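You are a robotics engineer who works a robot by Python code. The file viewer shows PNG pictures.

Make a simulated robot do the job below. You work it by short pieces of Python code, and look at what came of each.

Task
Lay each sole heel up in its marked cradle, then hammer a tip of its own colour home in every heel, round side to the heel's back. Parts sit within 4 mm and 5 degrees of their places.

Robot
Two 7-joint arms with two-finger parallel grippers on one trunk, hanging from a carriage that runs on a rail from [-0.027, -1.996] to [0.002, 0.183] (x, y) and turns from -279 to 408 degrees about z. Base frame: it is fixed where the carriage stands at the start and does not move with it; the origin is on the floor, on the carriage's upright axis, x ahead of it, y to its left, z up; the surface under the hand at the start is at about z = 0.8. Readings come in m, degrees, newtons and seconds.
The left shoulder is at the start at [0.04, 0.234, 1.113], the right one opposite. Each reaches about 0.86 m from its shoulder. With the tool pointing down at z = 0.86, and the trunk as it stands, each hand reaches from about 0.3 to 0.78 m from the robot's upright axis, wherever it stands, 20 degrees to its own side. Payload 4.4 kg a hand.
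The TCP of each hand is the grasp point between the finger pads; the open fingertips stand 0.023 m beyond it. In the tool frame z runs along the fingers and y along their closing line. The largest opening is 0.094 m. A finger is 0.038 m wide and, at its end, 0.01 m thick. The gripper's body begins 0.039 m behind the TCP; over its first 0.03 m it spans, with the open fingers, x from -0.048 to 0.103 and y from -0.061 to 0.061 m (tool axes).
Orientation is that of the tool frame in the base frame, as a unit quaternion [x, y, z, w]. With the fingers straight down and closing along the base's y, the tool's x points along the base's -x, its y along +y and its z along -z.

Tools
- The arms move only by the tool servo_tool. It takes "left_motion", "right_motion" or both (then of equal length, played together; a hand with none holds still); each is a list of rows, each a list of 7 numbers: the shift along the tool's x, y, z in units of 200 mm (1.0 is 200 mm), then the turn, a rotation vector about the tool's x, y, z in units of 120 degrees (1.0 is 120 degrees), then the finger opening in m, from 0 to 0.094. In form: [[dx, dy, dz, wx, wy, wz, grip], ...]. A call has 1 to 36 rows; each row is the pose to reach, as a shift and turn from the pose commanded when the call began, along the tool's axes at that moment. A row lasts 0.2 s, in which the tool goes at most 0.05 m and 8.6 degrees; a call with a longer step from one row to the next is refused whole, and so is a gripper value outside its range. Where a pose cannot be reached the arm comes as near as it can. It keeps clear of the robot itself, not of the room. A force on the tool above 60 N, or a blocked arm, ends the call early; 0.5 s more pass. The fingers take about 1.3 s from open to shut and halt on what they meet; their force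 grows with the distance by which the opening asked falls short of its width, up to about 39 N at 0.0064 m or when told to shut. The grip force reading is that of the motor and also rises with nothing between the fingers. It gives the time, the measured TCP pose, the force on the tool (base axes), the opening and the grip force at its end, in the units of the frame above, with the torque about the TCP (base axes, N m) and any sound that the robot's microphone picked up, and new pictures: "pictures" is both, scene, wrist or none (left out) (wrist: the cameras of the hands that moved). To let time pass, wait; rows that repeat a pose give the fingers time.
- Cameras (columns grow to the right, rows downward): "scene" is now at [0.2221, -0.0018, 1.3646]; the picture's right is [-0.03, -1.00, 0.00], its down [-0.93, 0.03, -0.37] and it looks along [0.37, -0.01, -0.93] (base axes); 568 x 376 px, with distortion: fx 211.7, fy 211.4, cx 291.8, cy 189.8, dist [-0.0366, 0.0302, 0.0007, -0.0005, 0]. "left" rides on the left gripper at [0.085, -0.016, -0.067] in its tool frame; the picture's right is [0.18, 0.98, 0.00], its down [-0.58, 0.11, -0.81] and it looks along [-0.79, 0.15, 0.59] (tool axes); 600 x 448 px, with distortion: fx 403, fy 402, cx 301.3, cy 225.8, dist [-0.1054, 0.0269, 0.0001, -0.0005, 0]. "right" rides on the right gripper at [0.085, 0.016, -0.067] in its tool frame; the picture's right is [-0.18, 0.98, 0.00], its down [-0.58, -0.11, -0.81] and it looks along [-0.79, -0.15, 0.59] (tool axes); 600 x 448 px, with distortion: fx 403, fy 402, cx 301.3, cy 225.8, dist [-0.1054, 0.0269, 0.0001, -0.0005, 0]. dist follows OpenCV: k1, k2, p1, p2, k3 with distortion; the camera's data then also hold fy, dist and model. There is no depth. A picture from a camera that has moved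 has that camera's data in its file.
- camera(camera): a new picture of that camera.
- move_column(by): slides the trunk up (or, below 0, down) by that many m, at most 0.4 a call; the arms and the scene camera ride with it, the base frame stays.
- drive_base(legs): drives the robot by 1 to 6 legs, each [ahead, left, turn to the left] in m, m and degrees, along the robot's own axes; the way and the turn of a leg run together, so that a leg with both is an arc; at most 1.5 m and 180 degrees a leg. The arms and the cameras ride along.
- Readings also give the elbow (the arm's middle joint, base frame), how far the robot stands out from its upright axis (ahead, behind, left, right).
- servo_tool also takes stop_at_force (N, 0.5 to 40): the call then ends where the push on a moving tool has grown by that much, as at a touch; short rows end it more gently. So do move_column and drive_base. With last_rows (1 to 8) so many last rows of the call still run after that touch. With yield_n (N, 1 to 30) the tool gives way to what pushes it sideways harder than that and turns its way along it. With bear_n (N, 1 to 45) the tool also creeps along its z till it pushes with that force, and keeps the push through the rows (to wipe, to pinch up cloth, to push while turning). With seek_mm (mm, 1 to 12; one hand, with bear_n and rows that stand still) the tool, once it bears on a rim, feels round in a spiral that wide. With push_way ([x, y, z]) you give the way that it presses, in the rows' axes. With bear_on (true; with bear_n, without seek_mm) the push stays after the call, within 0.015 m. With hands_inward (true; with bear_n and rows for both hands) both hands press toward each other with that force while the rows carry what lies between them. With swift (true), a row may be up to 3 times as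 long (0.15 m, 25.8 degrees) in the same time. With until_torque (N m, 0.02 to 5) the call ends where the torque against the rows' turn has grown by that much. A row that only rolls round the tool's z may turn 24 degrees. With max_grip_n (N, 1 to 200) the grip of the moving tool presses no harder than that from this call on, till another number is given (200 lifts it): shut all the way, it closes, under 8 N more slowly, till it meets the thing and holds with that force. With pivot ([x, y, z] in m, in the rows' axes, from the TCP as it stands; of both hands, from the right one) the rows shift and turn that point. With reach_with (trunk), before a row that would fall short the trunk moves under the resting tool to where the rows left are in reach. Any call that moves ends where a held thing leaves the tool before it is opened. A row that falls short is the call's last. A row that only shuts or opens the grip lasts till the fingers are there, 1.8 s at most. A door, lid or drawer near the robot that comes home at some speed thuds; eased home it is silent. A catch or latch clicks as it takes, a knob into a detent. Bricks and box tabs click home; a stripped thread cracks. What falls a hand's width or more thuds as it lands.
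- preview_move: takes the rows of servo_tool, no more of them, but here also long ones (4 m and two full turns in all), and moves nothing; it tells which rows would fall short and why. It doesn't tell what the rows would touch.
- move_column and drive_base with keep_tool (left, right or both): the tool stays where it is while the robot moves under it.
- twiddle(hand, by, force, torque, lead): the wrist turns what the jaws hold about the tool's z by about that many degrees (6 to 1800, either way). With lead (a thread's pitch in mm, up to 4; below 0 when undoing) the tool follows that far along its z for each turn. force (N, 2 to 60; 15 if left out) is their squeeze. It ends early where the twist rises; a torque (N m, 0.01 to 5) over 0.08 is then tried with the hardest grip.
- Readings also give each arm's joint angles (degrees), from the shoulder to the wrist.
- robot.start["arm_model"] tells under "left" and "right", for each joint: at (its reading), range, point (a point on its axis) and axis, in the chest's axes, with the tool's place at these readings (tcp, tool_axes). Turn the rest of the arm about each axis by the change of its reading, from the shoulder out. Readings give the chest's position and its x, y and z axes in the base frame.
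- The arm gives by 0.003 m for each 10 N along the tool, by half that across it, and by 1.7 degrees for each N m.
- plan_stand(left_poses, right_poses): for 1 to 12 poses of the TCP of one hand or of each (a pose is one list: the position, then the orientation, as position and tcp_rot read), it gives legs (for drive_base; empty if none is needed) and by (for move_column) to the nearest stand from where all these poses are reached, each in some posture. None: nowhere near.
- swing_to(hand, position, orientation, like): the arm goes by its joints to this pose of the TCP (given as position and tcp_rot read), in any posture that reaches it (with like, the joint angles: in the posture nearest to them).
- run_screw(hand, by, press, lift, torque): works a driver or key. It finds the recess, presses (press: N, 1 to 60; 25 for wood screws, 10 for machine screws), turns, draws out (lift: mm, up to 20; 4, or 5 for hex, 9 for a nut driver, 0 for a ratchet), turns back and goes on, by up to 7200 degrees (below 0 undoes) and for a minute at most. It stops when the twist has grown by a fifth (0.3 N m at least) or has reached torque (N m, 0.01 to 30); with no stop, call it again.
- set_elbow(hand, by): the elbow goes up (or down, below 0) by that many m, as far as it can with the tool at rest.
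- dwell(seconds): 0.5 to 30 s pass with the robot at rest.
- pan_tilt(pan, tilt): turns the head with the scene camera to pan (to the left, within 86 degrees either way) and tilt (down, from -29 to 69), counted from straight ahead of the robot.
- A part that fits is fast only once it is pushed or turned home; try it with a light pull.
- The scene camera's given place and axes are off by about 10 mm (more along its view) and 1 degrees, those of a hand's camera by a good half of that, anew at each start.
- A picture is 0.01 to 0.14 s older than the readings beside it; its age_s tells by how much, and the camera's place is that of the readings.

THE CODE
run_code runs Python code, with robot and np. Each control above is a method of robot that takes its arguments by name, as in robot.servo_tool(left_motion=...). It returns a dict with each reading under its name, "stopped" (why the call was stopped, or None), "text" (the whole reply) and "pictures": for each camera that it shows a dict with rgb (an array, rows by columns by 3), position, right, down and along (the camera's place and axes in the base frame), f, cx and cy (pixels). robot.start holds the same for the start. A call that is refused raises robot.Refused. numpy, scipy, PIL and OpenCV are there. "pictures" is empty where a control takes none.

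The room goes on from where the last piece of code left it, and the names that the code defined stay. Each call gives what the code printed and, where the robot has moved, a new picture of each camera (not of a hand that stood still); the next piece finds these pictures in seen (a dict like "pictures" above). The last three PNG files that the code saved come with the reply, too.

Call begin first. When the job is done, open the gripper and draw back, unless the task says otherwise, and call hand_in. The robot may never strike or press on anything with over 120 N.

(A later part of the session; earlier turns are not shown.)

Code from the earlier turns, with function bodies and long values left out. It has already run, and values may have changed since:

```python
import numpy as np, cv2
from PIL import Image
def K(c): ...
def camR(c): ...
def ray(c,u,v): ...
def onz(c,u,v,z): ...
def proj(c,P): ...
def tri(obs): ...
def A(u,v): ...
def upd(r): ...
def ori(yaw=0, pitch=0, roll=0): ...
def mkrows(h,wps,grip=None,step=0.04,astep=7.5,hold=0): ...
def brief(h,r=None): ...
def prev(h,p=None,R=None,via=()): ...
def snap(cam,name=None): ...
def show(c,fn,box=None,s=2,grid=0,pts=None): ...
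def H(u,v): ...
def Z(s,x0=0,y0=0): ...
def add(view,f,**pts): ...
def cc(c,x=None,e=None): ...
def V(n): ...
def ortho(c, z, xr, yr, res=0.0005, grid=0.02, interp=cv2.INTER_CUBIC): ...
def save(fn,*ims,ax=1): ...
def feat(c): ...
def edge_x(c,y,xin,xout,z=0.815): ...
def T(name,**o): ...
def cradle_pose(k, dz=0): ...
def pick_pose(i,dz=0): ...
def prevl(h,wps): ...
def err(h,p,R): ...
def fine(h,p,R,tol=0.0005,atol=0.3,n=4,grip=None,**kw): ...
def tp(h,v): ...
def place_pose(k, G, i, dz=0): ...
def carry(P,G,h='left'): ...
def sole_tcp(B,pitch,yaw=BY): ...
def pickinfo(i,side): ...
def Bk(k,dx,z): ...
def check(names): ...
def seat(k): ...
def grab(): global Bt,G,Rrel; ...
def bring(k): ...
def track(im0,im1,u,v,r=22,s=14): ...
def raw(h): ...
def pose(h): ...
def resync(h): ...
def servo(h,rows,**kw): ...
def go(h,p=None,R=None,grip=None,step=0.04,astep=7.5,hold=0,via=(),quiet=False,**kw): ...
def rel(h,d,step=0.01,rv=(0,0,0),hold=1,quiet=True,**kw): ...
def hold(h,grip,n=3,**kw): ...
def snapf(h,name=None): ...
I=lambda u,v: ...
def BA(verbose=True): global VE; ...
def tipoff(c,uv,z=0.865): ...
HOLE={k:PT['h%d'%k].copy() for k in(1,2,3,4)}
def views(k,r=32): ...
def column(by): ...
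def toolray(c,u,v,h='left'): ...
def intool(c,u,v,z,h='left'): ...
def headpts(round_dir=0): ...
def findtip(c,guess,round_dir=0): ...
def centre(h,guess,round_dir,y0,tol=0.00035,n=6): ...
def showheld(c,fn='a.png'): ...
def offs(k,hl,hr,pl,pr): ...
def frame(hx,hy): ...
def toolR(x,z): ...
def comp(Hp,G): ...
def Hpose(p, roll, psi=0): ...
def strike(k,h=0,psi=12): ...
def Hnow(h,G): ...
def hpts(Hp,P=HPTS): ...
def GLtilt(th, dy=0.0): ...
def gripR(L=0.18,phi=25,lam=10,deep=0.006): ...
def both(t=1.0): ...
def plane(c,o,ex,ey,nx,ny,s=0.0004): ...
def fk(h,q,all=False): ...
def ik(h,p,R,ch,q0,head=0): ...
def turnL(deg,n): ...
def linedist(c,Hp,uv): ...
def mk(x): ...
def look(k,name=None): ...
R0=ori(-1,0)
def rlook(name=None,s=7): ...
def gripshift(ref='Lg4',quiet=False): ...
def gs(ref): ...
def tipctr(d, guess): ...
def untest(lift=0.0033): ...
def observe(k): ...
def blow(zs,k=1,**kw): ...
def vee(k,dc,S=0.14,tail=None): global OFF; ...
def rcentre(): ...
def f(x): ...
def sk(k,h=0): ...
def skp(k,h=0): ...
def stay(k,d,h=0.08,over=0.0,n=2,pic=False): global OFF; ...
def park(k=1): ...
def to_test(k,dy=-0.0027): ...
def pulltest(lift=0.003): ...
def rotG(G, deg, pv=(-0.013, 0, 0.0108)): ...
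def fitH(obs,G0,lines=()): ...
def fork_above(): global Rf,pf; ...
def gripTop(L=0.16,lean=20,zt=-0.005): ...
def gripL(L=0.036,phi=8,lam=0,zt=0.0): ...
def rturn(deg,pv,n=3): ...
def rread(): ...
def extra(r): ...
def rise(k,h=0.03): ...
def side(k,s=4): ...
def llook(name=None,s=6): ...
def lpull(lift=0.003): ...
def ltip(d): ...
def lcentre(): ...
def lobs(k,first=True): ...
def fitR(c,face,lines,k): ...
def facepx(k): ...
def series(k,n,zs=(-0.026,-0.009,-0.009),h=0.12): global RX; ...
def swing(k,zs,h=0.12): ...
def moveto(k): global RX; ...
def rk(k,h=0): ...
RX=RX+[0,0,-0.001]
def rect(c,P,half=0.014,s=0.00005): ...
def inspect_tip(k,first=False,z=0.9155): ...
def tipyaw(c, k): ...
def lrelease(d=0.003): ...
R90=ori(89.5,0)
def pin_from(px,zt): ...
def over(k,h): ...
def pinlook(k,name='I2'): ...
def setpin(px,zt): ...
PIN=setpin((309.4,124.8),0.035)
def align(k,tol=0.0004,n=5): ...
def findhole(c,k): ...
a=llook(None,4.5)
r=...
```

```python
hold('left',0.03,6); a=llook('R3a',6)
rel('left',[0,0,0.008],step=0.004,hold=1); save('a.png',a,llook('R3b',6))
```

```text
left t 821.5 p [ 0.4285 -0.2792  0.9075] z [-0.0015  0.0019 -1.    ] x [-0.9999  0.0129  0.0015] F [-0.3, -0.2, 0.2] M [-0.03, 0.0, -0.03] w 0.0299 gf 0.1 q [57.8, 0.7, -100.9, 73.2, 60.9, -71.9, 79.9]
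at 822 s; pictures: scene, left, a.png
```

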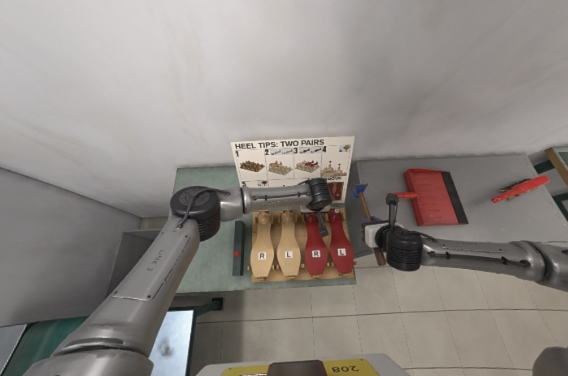

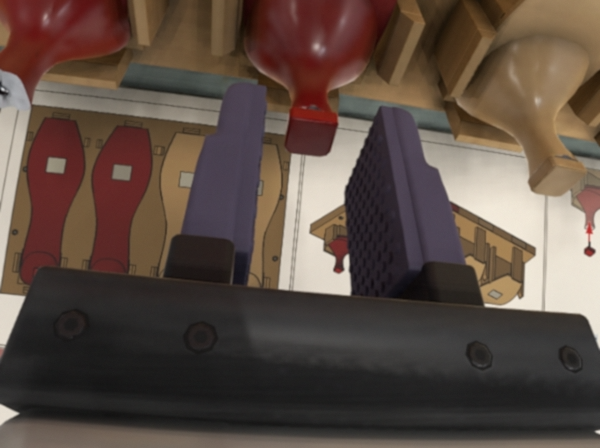

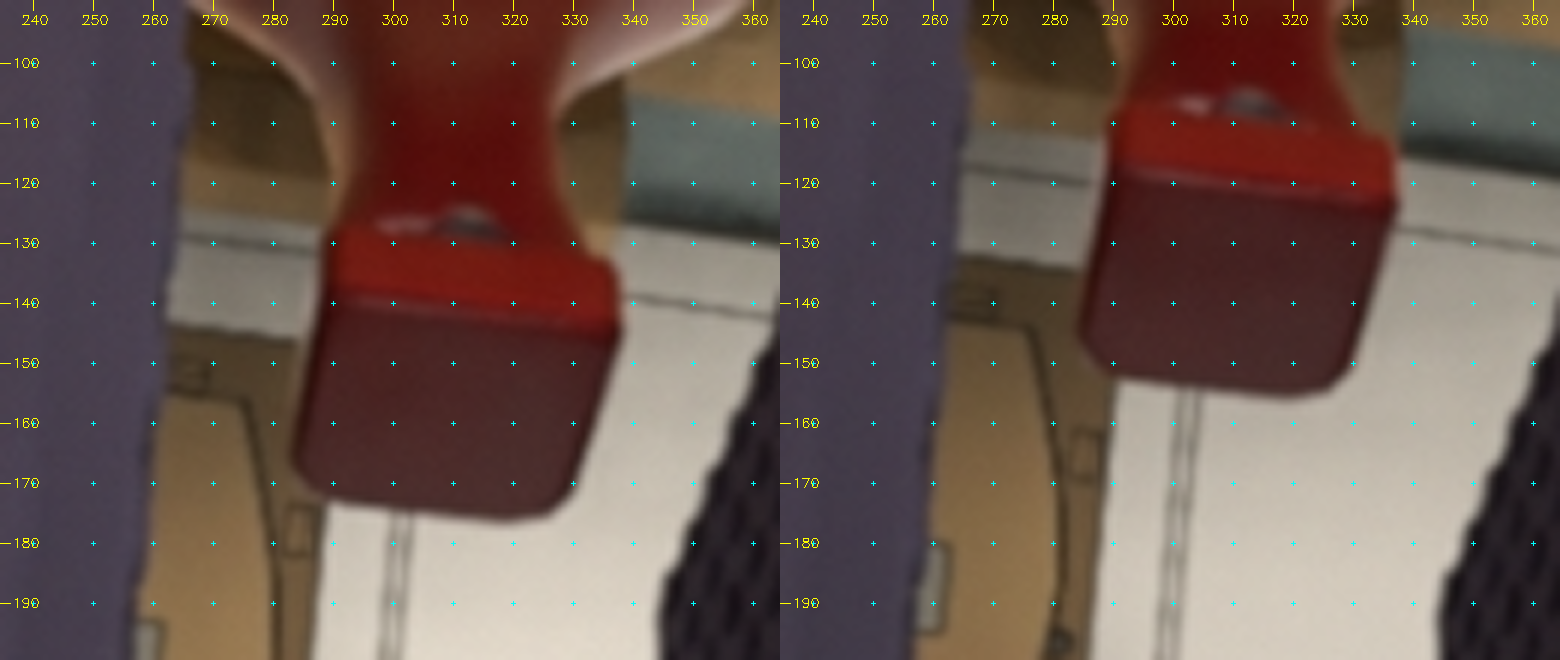

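```python
rel('left',[0,0,0.04],step=0.02,hold=0)
TR=np.array([0.295,0.0055,0.865])
prevl('left',[(np.array([0.39,-0.10,0.985]),ori(35,0)),(TR+[0,0,0.11],R90),(TR+[0,0,0.017],R90)])
go('left',TR+[0,0,0.045],R90,0.034,via=[([0.39,-0.10,0.985],ori(35,0)),(TR+[0,0,0.11],R90)],hold=1)
c=snapf('left'); P,q,hull=findtip(c,TR,89.5); print(P,q); u,v=np.round(proj(c,P)[0])
save('a.png',show(c,None,(u-45,v-45,u+45,v+45),9,10,hull))
```

```text
left every row is in reach
left t 826.7 p [0.2942 0.0053 0.9101] z [ 0.0009 -0.0019 -1.    ] x [-0.0101 -0.9999  0.0019] F [-0.5, 0.2, 0.0] M [0.02, 0.03, -0.01] w 0.0339 gf 0.1 q [33.2, 48.3, -83.4, 119.3, 38.9, -77.2, 164.1]  
[0.2963 0.0061 0.865 ] 1.0190494099317138
at 827 s; pictures: scene, left, a.png
```

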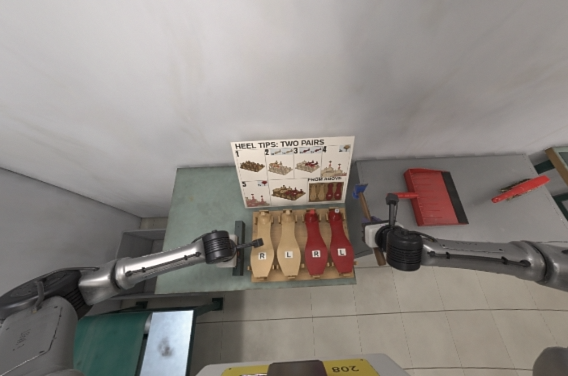

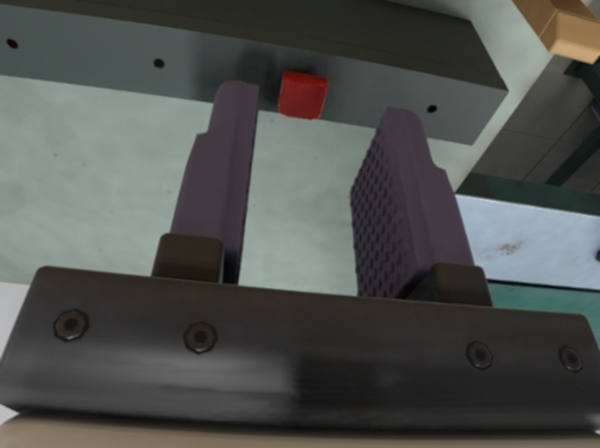

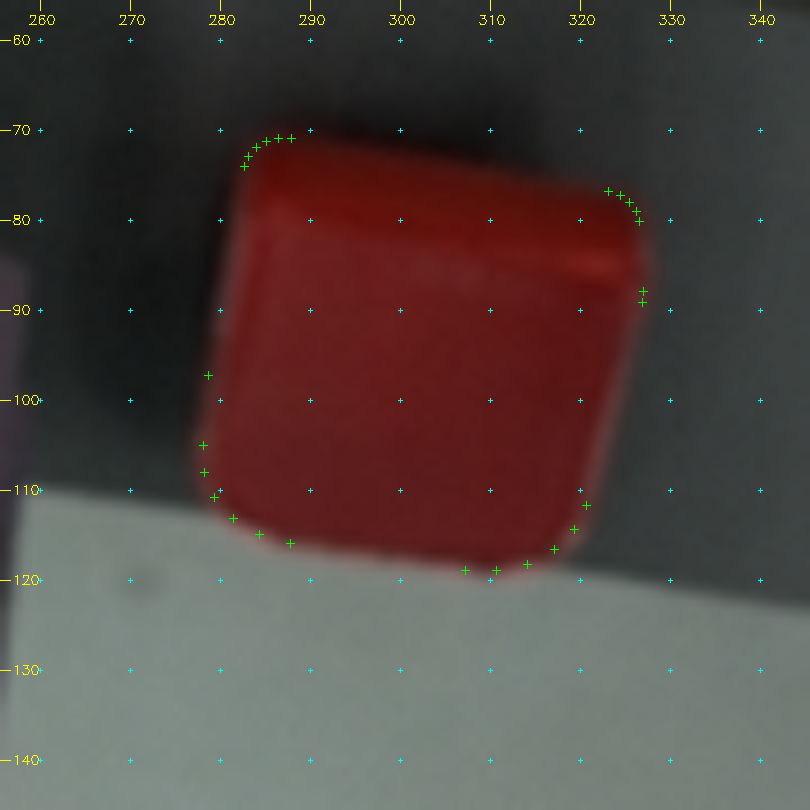

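```python
go('left',[P[0]+0.00085,P[1]+0.0012,0.8825],R90,0.034,step=0.01,hold=1)
c,P,hull=centre('left',P,89.5,0.00095); u,v=np.round(proj(c,P)[0]); print(P); brief('left')
show(c,'b.png',(u-70,v-50,u+70,v+50),6,10,hull)
t=pose('left')[1].inv().apply(P-pose('left')[0])
if abs(t[1]-0.00095)<0.0004:
    hold('left',0.0,8,max_grip_n=25)
    rel('left',[0,0,0.02],step=0.002,hold=1,quiet=False)
    hold('left',0.0,3,max_grip_n=200)
    rel('left',[0,0,0.045],step=0.02,hold=1)
    c=snapf('left','RT2'); showheld(c)
```

```text
left t 827.8 p [0.2972 0.0071 0.8821] z [ 0.0007 -0.0014 -1.    ] x [-0.0097 -1.      0.0014] F [-0.3, -0.1, 0.2] M [0.02, -0.03, 0.03] w 0.0339 gf 0.1 q [31.7, 46.7, -83.6, 114.0, 37.8, -73.8, 162.0]  
tip in tool [ 0.71  4.14 17.12] area 1.04
tip in tool [ 2.54  2.29 17.3 ] area 1.03
tip in tool [ 2.09  1.73 17.7 ] area 1.02
tip in tool [ 2.42 -0.08 17.52] area 1.03
tip in tool [ 2.67  0.6  17.41] area 1.02
tip in tool [ 2.61  0.63 17.41] area 1.02
[0.2938 0.0049 0.865 ]
left t 830.9 p [0.2944 0.0076 0.8824] z [ 0.0016 -0.0037 -1.    ] x [-0.0111 -0.9999  0.0037] F [0.4, 0.9, 0.3] M [0.0, -0.01, 0.01] w 0.0339 gf 0.0 q [31.4, 47.1, -83.6, 114.5, 37.5, -73.8, 162.3]  
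left t 833.7 p [0.2948 0.0077 0.8822] z [ 0.0019 -0.0034 -1.    ] x [-0.0115 -0.9999  0.0034] F [-0.8, -0.3, -0.1] M [-0.01, 0.03, 0.02] w 0.0138 gf 22.2 q [31.4, 47.0, -83.5, 114.4, 37.5, -74.1, 162.2]  
left t 836.4 p [0.295  0.0077 0.9025] z [ 0.0023 -0.0031 -1.    ] x [-0.0119 -0.9999  0.0031] F [-0.5, -0.2, 0.5] M [-0.01, 0.01, 0.01] w 0.0138 gf 22.6 q [32.2, 48.0, -82.5, 117.8, 38.7, -76.8, 162.9]  
left t 837.1 p [0.2952 0.0077 0.9027] z [ 0.0026 -0.0029 -1.    ] x [-0.0122 -0.9999  0.0029] F [0.4, -0.3, -0.5] M [0.03, -0.02, -0.01] w 0.0139 gf 38.9 q [32.2, 48.1, -82.4, 117.9, 38.7, -76.8, 162.9]
at 838 s; pictures: scene, left, b.png, a.png
```

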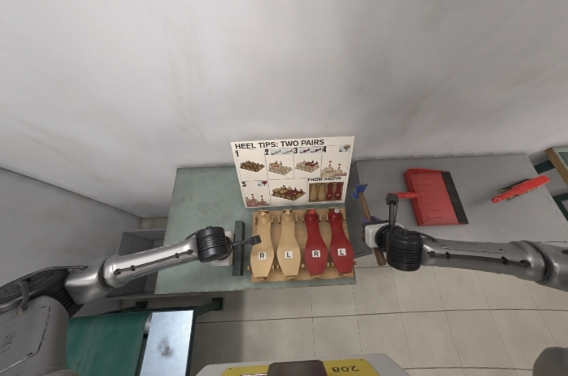

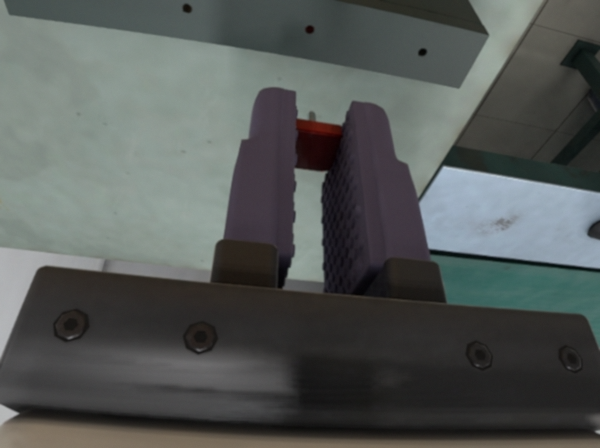

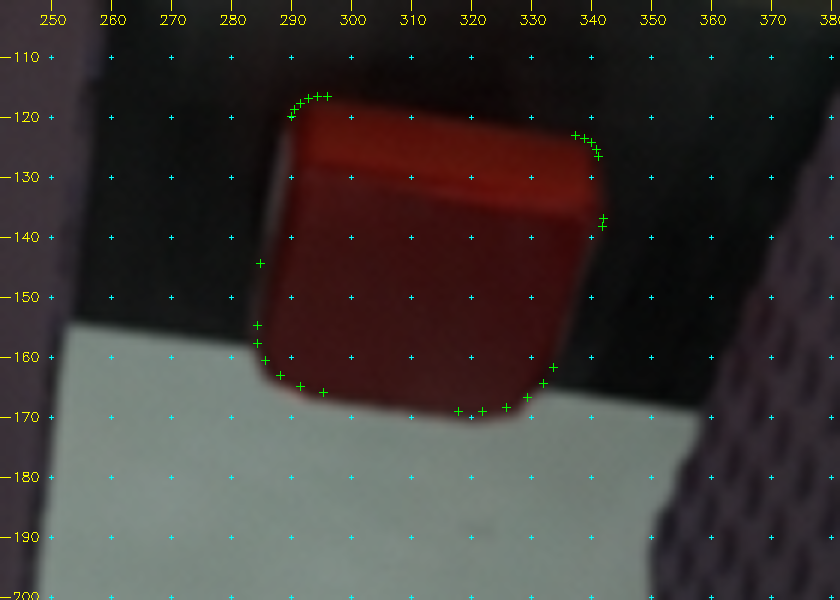

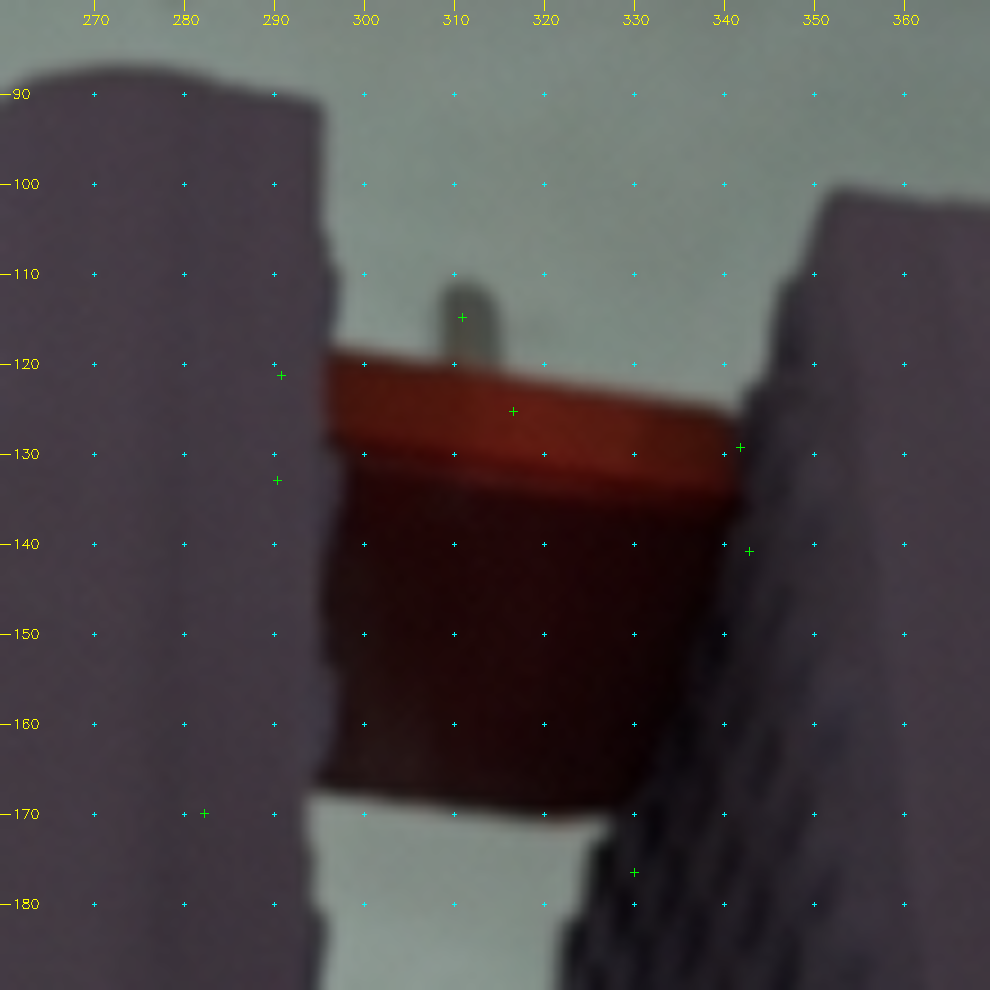

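```python
p,R=pose('right'); RPARK=p+[0.0,-0.13,0.01]; prevl('right',[(RPARK,R)]); go('right',RPARK,R,step=0.02,hold=0)
PIN=setpin((311.3,113.5),0.035); print(PIN)
prevl('left',[(np.array([0.39,-0.12,0.985]),ori(35,0)),(over(4,0.045),R0),(over(4,-0.015),R0)])
go('left',over(4,0.004),R0,0.0,via=[([0.39,-0.12,0.985],ori(35,0)),(over(4,0.045),R0)],hold=1)
align(4,n=4,tol=0.0005); save('a.png',pinlook(4))
```

```text
right every row is in reach
right t 840.1 p [ 0.3381 -0.5686  1.0372] z [ 0.5467  0.0656 -0.8348] x [0.8345 0.0397 0.5496] F [-0.5, -0.5, -5.2] M [-0.04, 0.49, -0.03] w 0.0194 gf 38.6 q [48.0, 85.6, -94.0, 132.7, 15.5, -44.3, -102.7]  
[0.0023 0.0007 0.035 ]
left every row is in reach
left t 844.1 p [ 0.432  -0.3739  0.9238] z [ 0.0007 -0.0007 -1.    ] x [-0.9999  0.0163 -0.0007] F [-0.3, -0.4, 0.2] M [0.01, 0.03, 0.02] w 0.0137 gf 39.0 q [54.9, -14.5, -94.8, 54.3, 59.0, -74.7, 73.9]  
hole px [309.5  98.8] hole-pin mm [-2.76 -1.07 -3.75]
hole px [311.  106.4] hole-pin mm [-0.12 -0.1  -3.47]
pin height 0.0035 pin px [[311.3 113.5]] drop px [[311.2 106.7]]
at 845 s; pictures: scene, right, left, a.png
```

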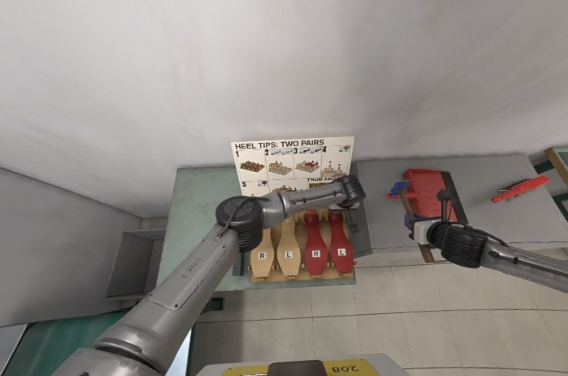

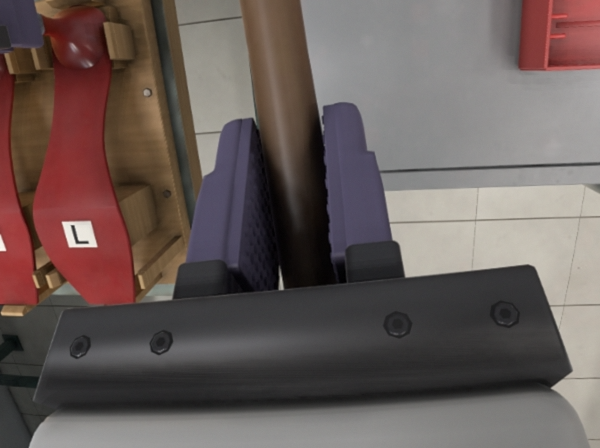

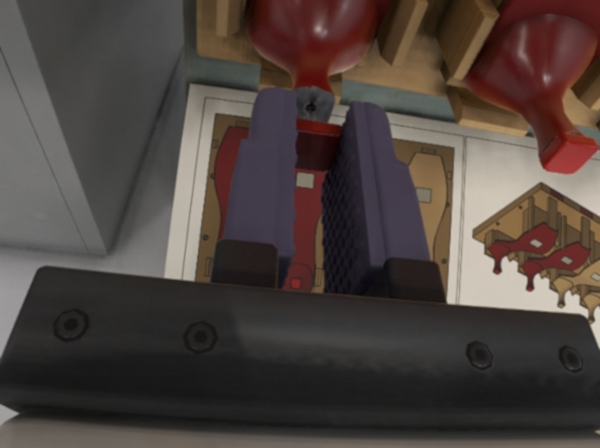

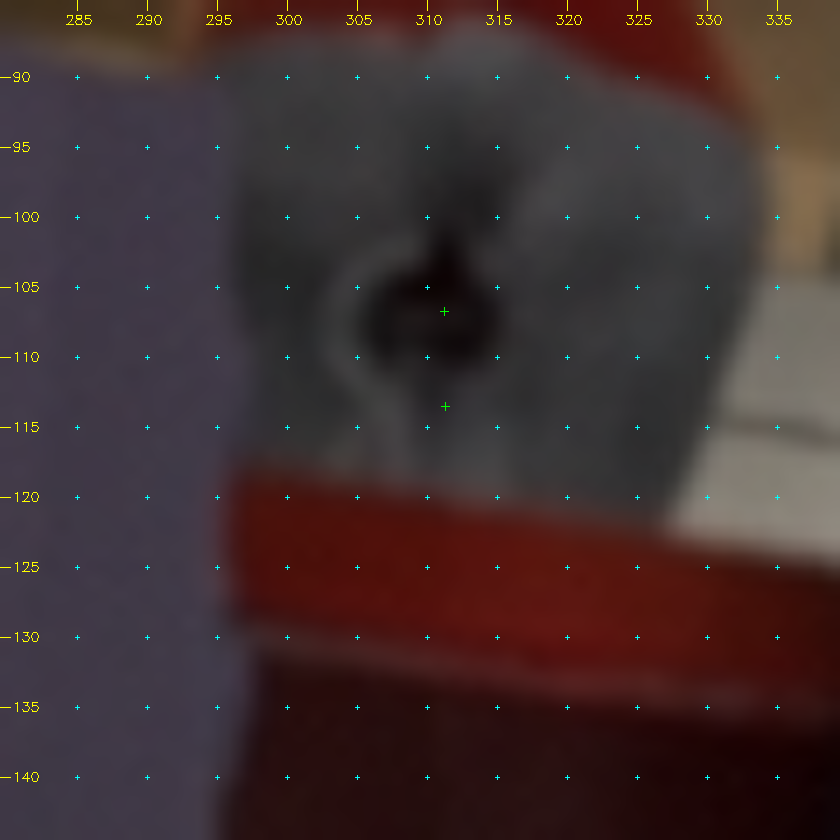

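```python
r=rel('left',[0,0,-0.008],step=0.001,hold=1,stop_at_force=4,quiet=False); a=llook(None,4.5)
if not r['stopped']: r=rel('left',[0,0,-0.011],step=0.001,hold=1,stop_at_force=4,quiet=False)
save('a.png',a,llook(None,4.5))
```

```text
left t 847.0 p [ 0.4302 -0.3744  0.9153] z [ 0.0012 -0.0012 -1.    ] x [-0.9999  0.0146 -0.0012] F [0.4, 1.3, 0.4] M [0.0, -0.02, 0.01] w 0.0137 gf 39.9 q [54.0, -15.1, -95.0, 53.0, 58.4, -74.0, 73.6]  
left t 849.6 p [ 0.4302 -0.3757  0.9088] z [ 0.0012 -0.0012 -1.    ] x [-0.9999  0.0146 -0.0012] F [0.2, 0.1, 1.9] M [0.03, -0.01, 0.02] w 0.0137 gf 39.0 q [53.3, -15.7, -95.1, 51.3, 58.1, -73.2, 72.8] STOP stopped in row 10 (left hand): the force on the tool changed by as much as was asked; the commanded pose now lies on the row's line, as far along as the tool got
at 850 s; pictures: scene, left, a.png
```

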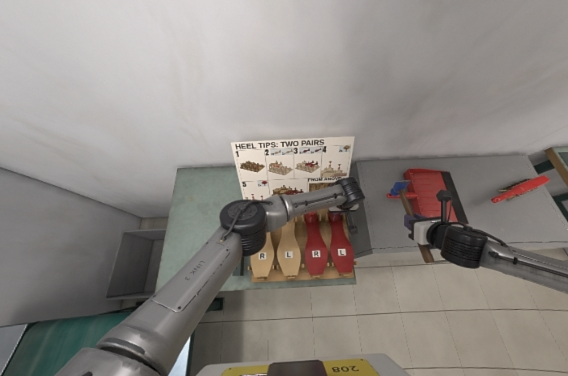

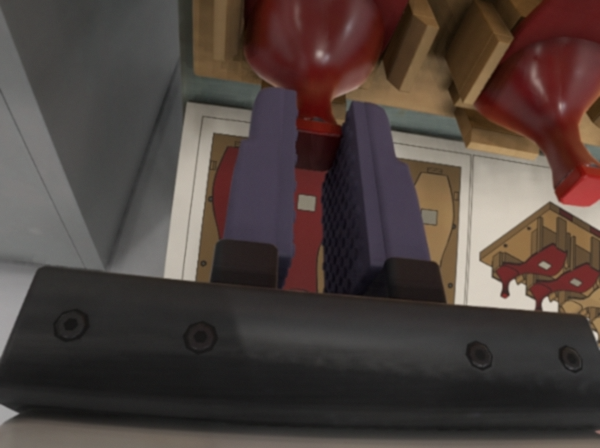

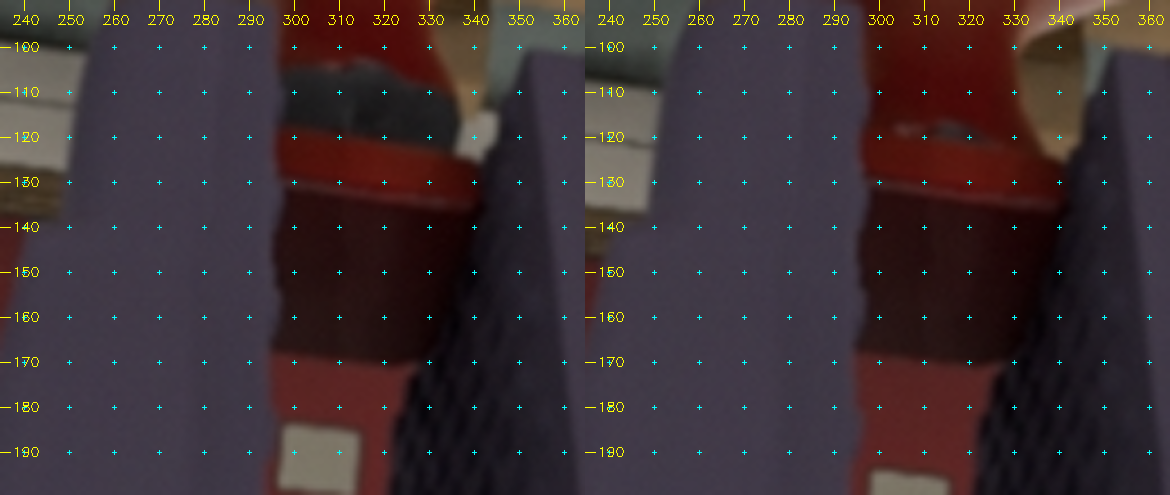

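```python
hold('left',0.034,5); a=llook('R4a',4.5); rel('left',[0,0,0.035],step=0.015,hold=0)
def square(k,via=True):
    p=np.array([HOLE[k][0],HOLE[k][1]-0.0012,0.9098])
    go('left',p+[0,0,0.012],R0,0.034,via=[(p+[0,0,0.035],R0)] if via else [],hold=0,quiet=True); go('left',p,R0,0.034,step=0.006,hold=1,quiet=True)
    lcentre(); b=llook(None,4.5); hold('left',0.0,8,max_grip_n=12); hold('left',0.034,5); c=llook('SQ%d'%k,4.5); rel('left',[0,0,0.03],step=0.015,hold=0); return b,c
b,c=square(1); save('a.png',a,b,c)
for k in (2,3,4): prevl('right',[rk(4,0.07),rk(k,0.07),rk(k,0.125),rk(k,-0.03)])
```

```text
left t 851.1 p [ 0.4298 -0.3753  0.9084] z [ 0.0016 -0.0016 -1.    ] x [-0.9999  0.0133 -0.0016] F [-0.2, -0.3, -0.5] M [0.02, 0.0, -0.02] w 0.0338 gf 0.0 q [53.3, -15.8, -95.1, 51.2, 58.1, -73.2, 72.8]  
[-7  2] 0.88
[-2  4] 0.9
left t 859.8 p [ 0.432  -0.0934  0.9095] z [-0.0003  0.0013 -1.    ] x [-0.9998  0.0207  0.0003] F [0.7, 1.3, 0.2] M [0.04, 0.01, -0.03] w 0.0147 gf 10.3 q [54.5, 27.7, -95.2, 93.4, 55.8, -72.0, 71.7]  
left t 861.6 p [ 0.4318 -0.0935  0.9092] z [-0.0006  0.0017 -1.    ] x [-0.9998  0.0212  0.0006] F [0.4, 0.1, -0.5] M [0.0, -0.01, 0.0] w 0.0341 gf 0.1 q [54.5, 27.6, -95.2, 93.4, 55.8, -72.1, 71.7]  
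right every row is in reach
right every row is in reach
right right hand would fall short: row 3 (row 3: joint 4 at its end (1 is at the shoulder); short by 0.036 m and 0.0 degrees; another posture of the arm reaches the last pose; with reach_with the robot looks for a place from which the rows are in reach)
at 863 s; pictures: scene, left, a.png
```

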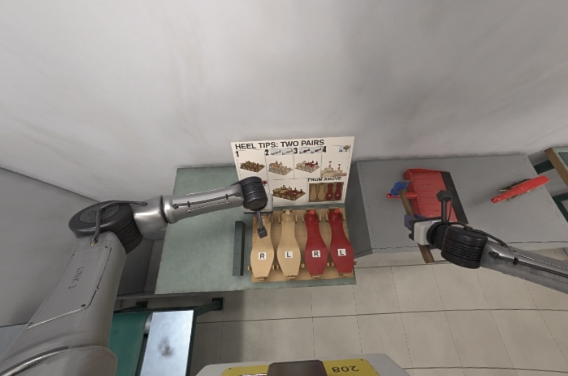

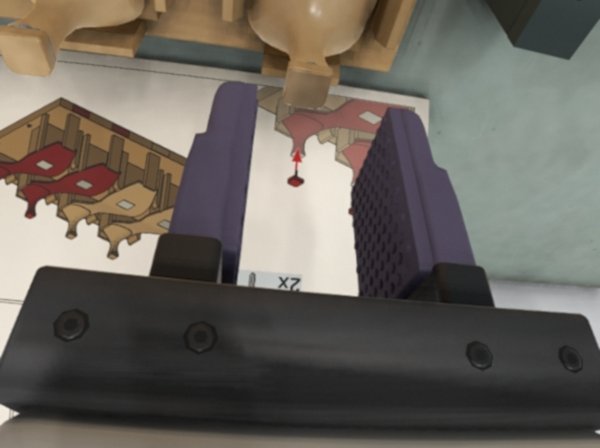

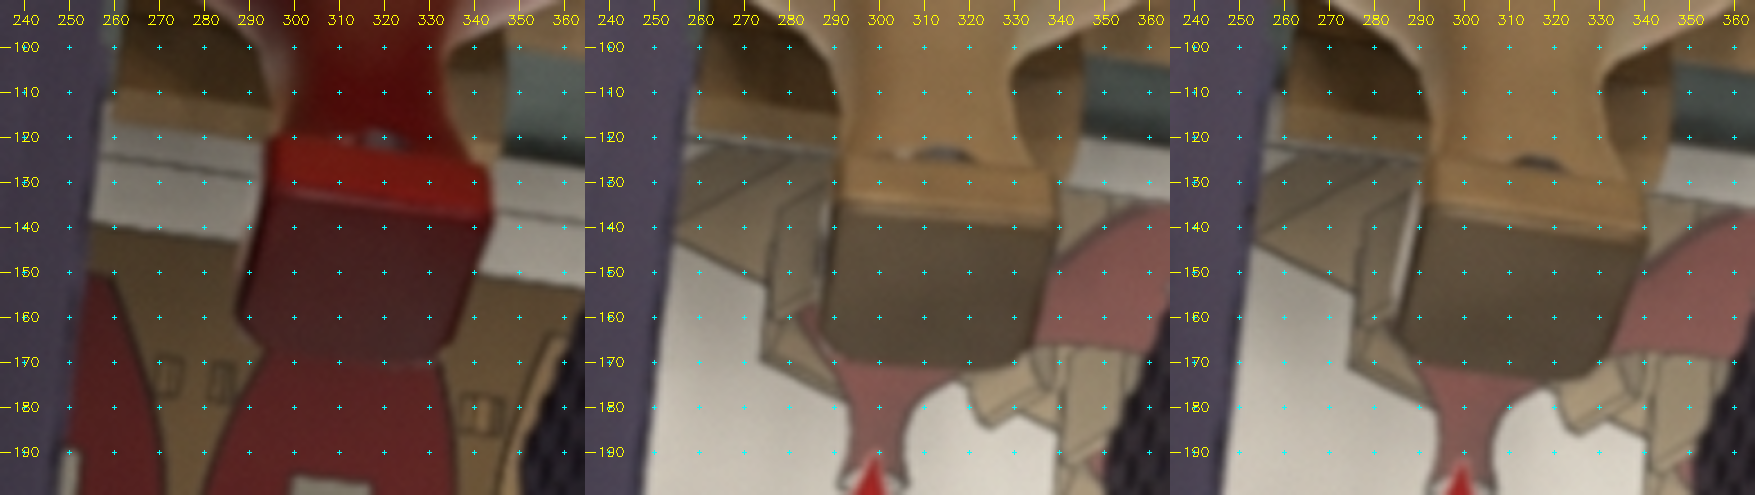

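```python
lobs(2,True)
r=upd(robot.move_column(by=0.055,keep_tool='both')); resync('left'); resync('right')
go('right',*rk(2,0.06),via=[rk(4,0.075)],step=0.02,hold=1)
moveto(2)
```

```text
right t 872.4 p [ 0.3092 -0.1972  1.0162] z [ 0.5449  0.069  -0.8357] x [0.8355 0.0404 0.5481] F [-0.8, -0.1, -4.6] M [-0.04, 0.47, -0.04] w 0.0194 gf 39.3 q [36.3, 21.5, -94.5, 119.2, 1.4, -93.4, -88.2]  
right t 876.2 p [ 0.309  -0.1977  0.968 ] z [ 0.546   0.0667 -0.8351] x [0.835  0.0385 0.549 ] F [-0.3, -0.1, -4.1] M [-0.02, 0.5, 0.02] w 0.0198 gf 39.4 q [33.9, 21.3, -96.6, 112.1, -2.1, -87.1, -86.2]  
right t 878.5 p [ 0.3088 -0.1971  0.9546] z [ 0.546   0.0667 -0.8351] x [0.835  0.0385 0.549 ] F [1.1, -1.0, -3.6] M [-0.02, 0.24, -0.01] w 0.0198 gf 39.9 q [33.2, 20.9, -97.1, 109.7, -3.4, -85.1, -85.5] STOP stopped in row 9 (right hand): the force on the tool changed by as much as was asked; the commanded pose now lies on the row's line, as far along as the tool got
face [[ 0.432  -0.1866  0.8957]] dz [-0.0007  0.0003 -0.001 ]
at 878 s; pictures: scene, right, left, a.png
```

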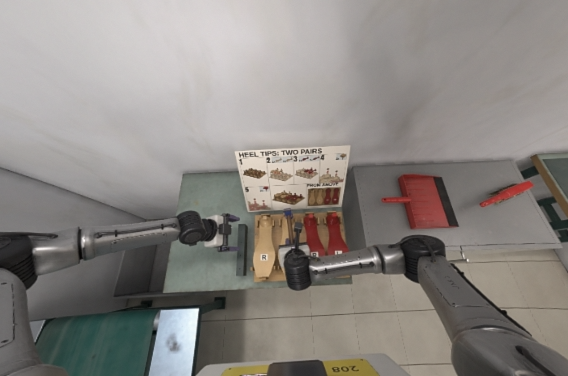

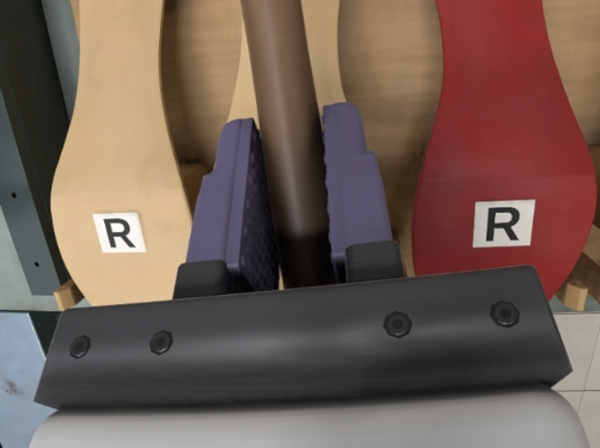

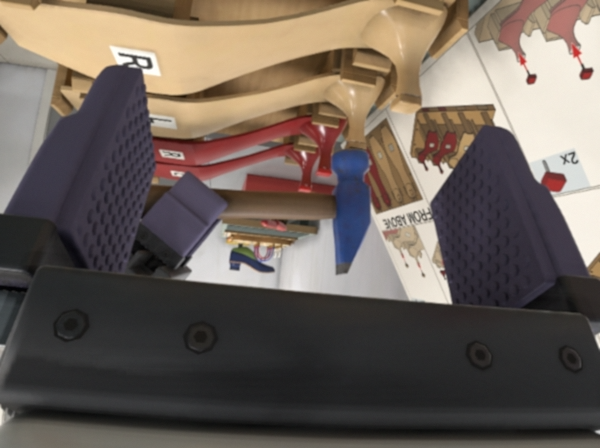

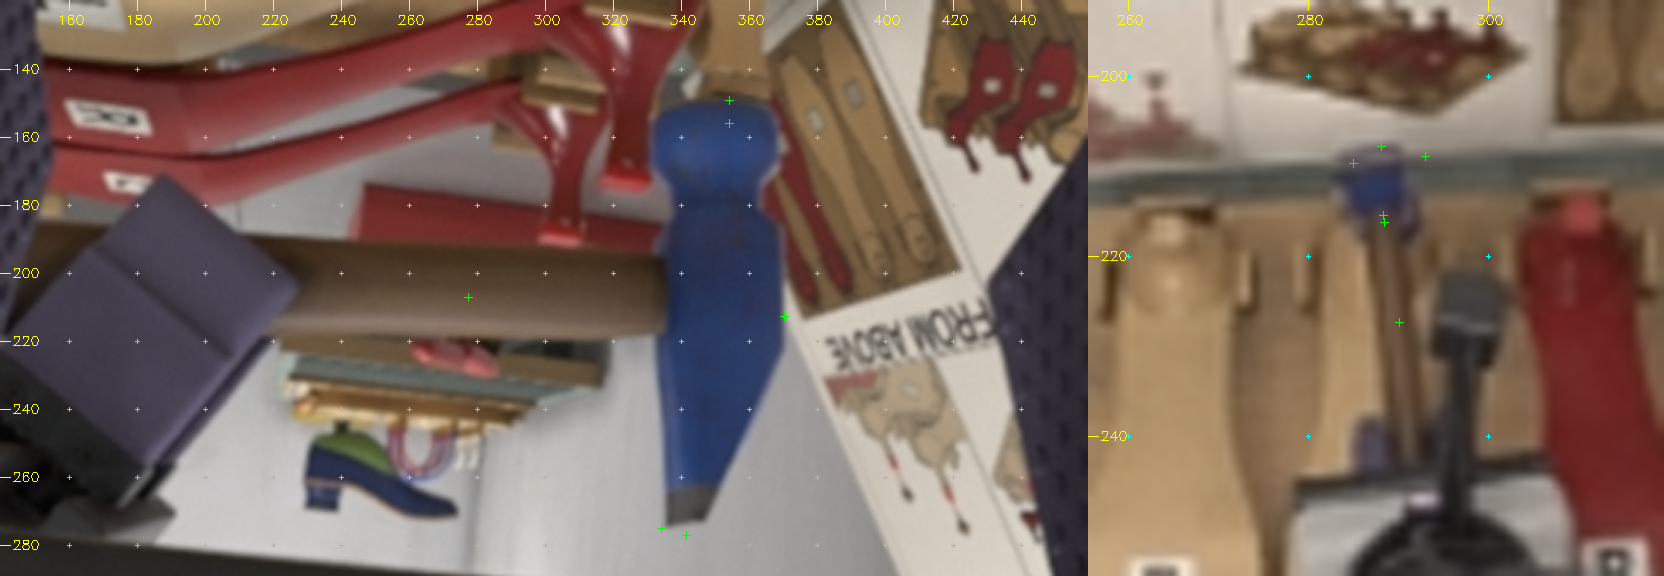

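```python
RX=RX+[0,0,-0.0005]; UP=2.5
series(2,4); Image.open('a.png').save('b.png')
moveto(3)
```

```text
start [-4.5 -4.3]
dur 1.6 z -0.0115 F [0.5, -1.0, 0.6] w 0.0196 [] None
   face px [-6.4 -8. ]
dur 1.0 z -0.0041 F [0.2, -0.1, -0.2] w 0.0196 [] None
   face px [-4.2 -4.8]
dur 1.5 z -0.0088 F [1.3, -0.1, 0.3] w 0.0196 [] None
   face px [-3.3 -4.3]
dur 1.0 z -0.0075 F [0.6, 0.6, -2.3] w 0.0193 [] None
   face px [-3.1 -5.8]
right t 902.1 p [ 0.3065 -0.2885  0.9655] z [ 0.5589  0.0676 -0.8264] x [0.8262 0.0388 0.562 ] F [0.4, 0.0, -3.7] M [0.01, 0.51, 0.02] w 0.0194 gf 38.9 q [33.2, 35.4, -96.8, 118.9, -5.2, -79.9, -86.2]  
right t 904.4 p [ 0.3048 -0.2904  0.9543] z [ 0.5589  0.0676 -0.8264] x [0.8262 0.0388 0.562 ] F [-0.4, 0.3, -3.4] M [-0.02, 0.34, 0.01] w 0.0194 gf 39.3 q [32.2, 35.2, -97.3, 117.1, -7.1, -78.6, -85.4] STOP stopped in row 9 (right hand): the force on the tool changed by as much as was asked; the commanded pose now lies on the row's line, as far along as the tool got
face [[ 0.4289 -0.2797  0.8973]] dz [-0.0014 -0.0014  0.0001]
at 904 s; pictures: scene, right, left, b.png, a.png
```

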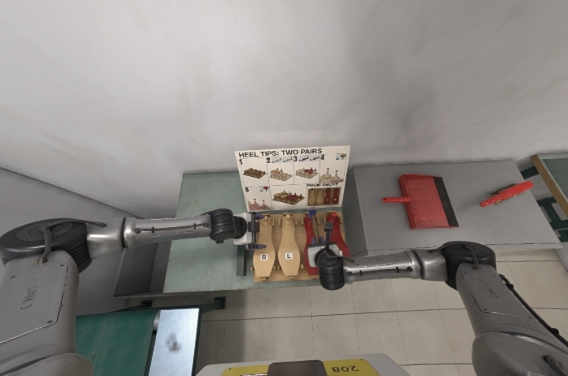

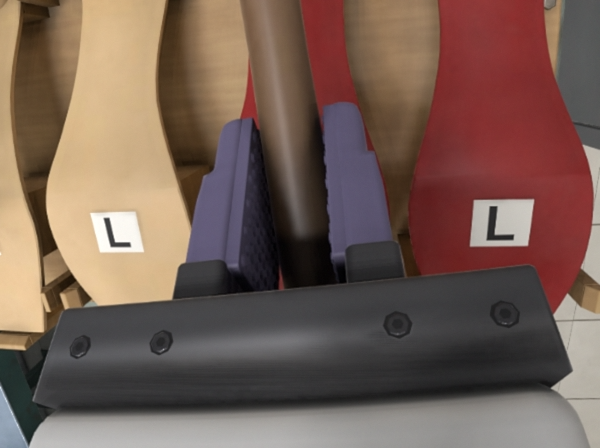

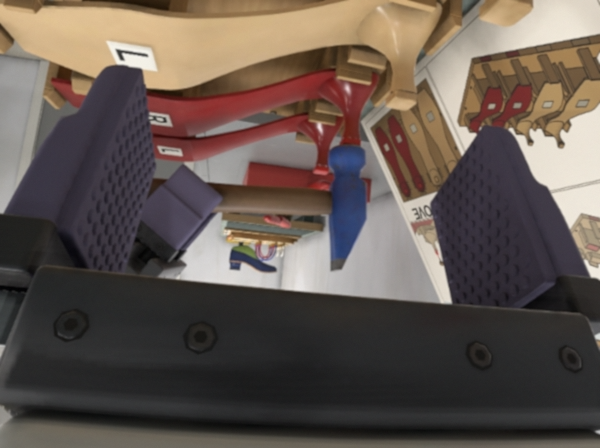

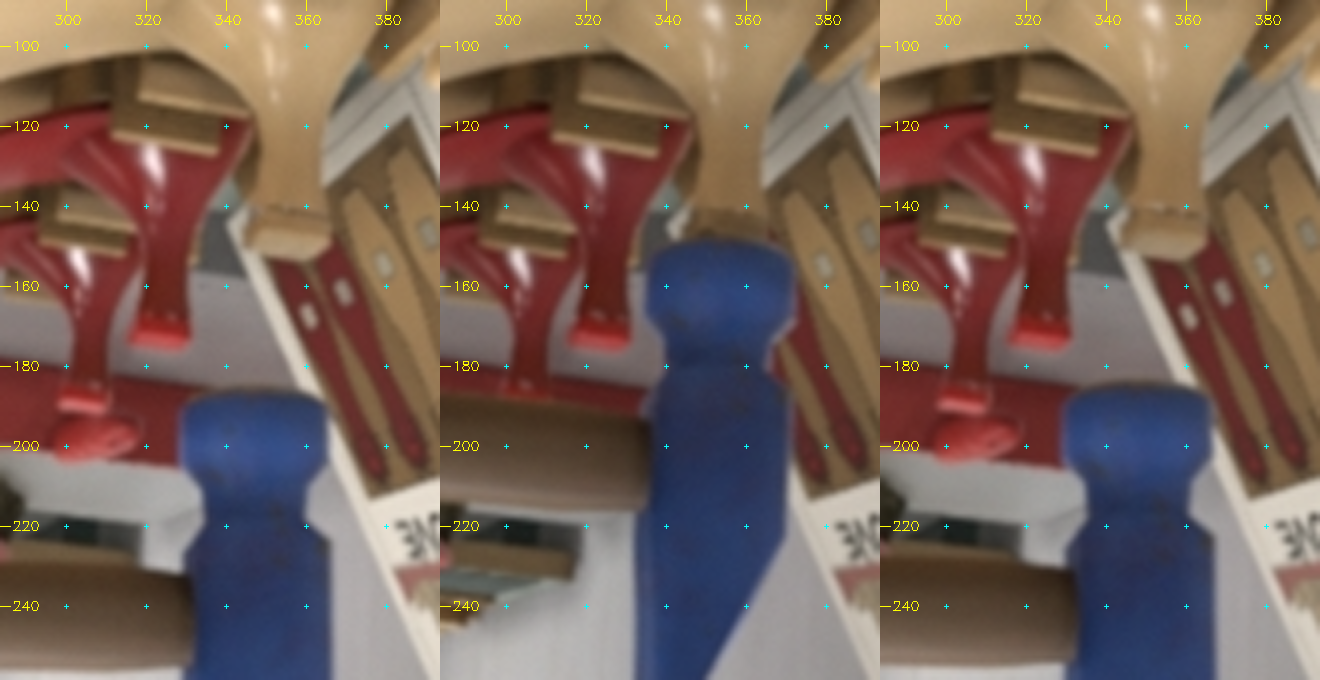

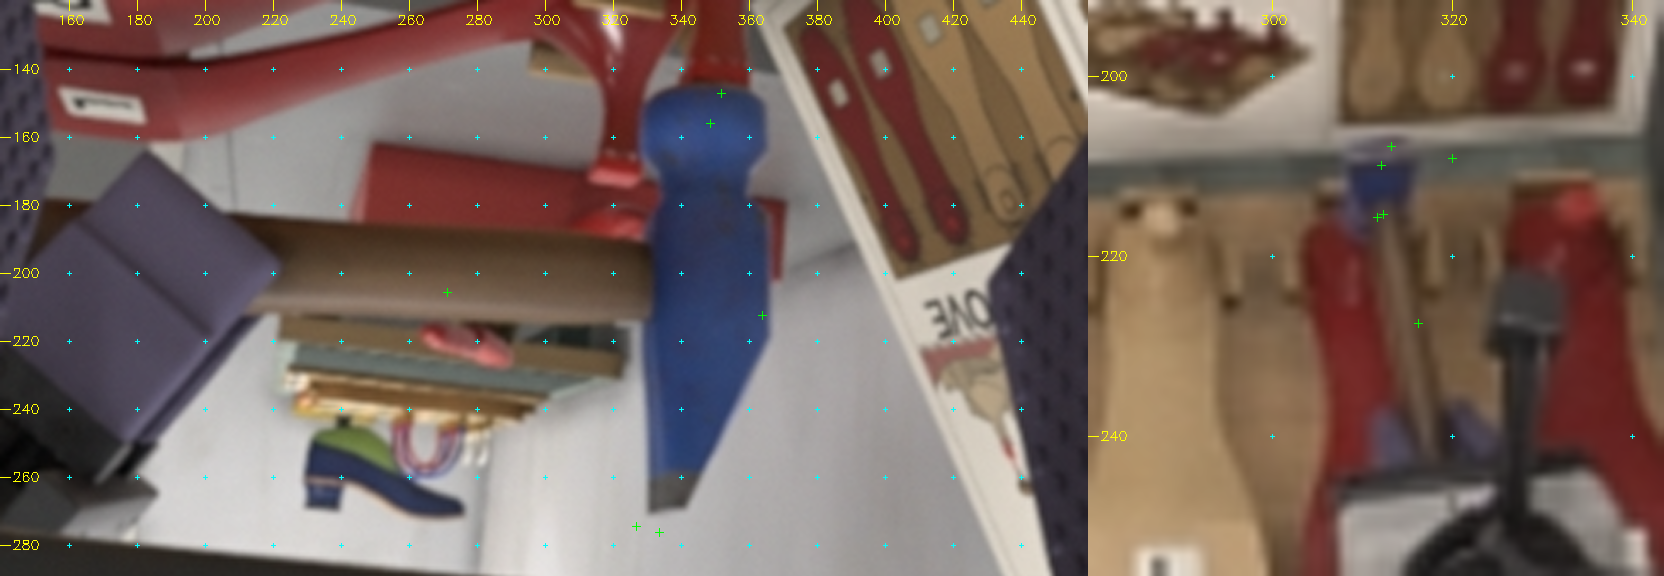

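```python
ROLL=4.0; RX=RX+[0.001,0,0]
series(3,6); Image.open('a.png').save('b.png')
prevl('right',[rk(4,0.07),rk(4,0.125),rk(4,-0.03)])
moveto(4)
```

```text
start [-3.1 -7.9]
dur 0.9 z -0.0031 F [0.5, 0.0, -0.3] w 0.0195 [] None
   face px [-1.1 -8. ]
dur 1.0 z -0.0079 F [0.3, -0.8, 1.6] w 0.0195 [] None
   face px [-1.7 -8.5]
dur 1.7 z -0.0091 F [1.7, 0.5, 0.4] w 0.0196 [] None
   face px [-2.3 -7.4]
dur 1.0 z -0.0101 F [1.0, 0.0, -0.1] w 0.0197 [] None
   face px [-3.7 -8.7]
dur 1.2 z -0.0122 F [-0.3, 0.7, 0.2] w 0.0195 [] None
   face px [-2.1 -8.7]
dur 1.7 z -0.0075 F [0.7, -0.4, 0.3] w 0.0195 [] None
   face px [-4.1 -7.5]
right every row is in reach
right t 936.9 p [ 0.3057 -0.3859  0.966 ] z [ 0.5593  0.0981 -0.8231] x [0.8262 0.0152 0.5632] F [-0.7, -0.4, -4.6] M [-0.06, 0.51, 0.0] w 0.0195 gf 39.0 q [31.5, 51.7, -95.4, 123.1, -7.9, -66.1, -84.8]  
right t 939.3 p [ 0.3052 -0.3868  0.9542] z [ 0.5593  0.0981 -0.8231] x [0.8262 0.0152 0.5632] F [0.1, 0.0, -3.2] M [-0.06, 0.39, 0.01] w 0.0195 gf 38.6 q [32.2, 50.8, -97.3, 120.8, -9.3, -64.9, -82.8] STOP stopped in row 9 (right hand): the force on the tool changed by as much as was asked; the commanded pose now lies on the row's line, as far along as the tool got
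face [[ 0.4293 -0.3742  0.8977]] dz [-0.0012 -0.0007  0.0007]
at 939 s; pictures: scene, right, left, b.png, a.png
```

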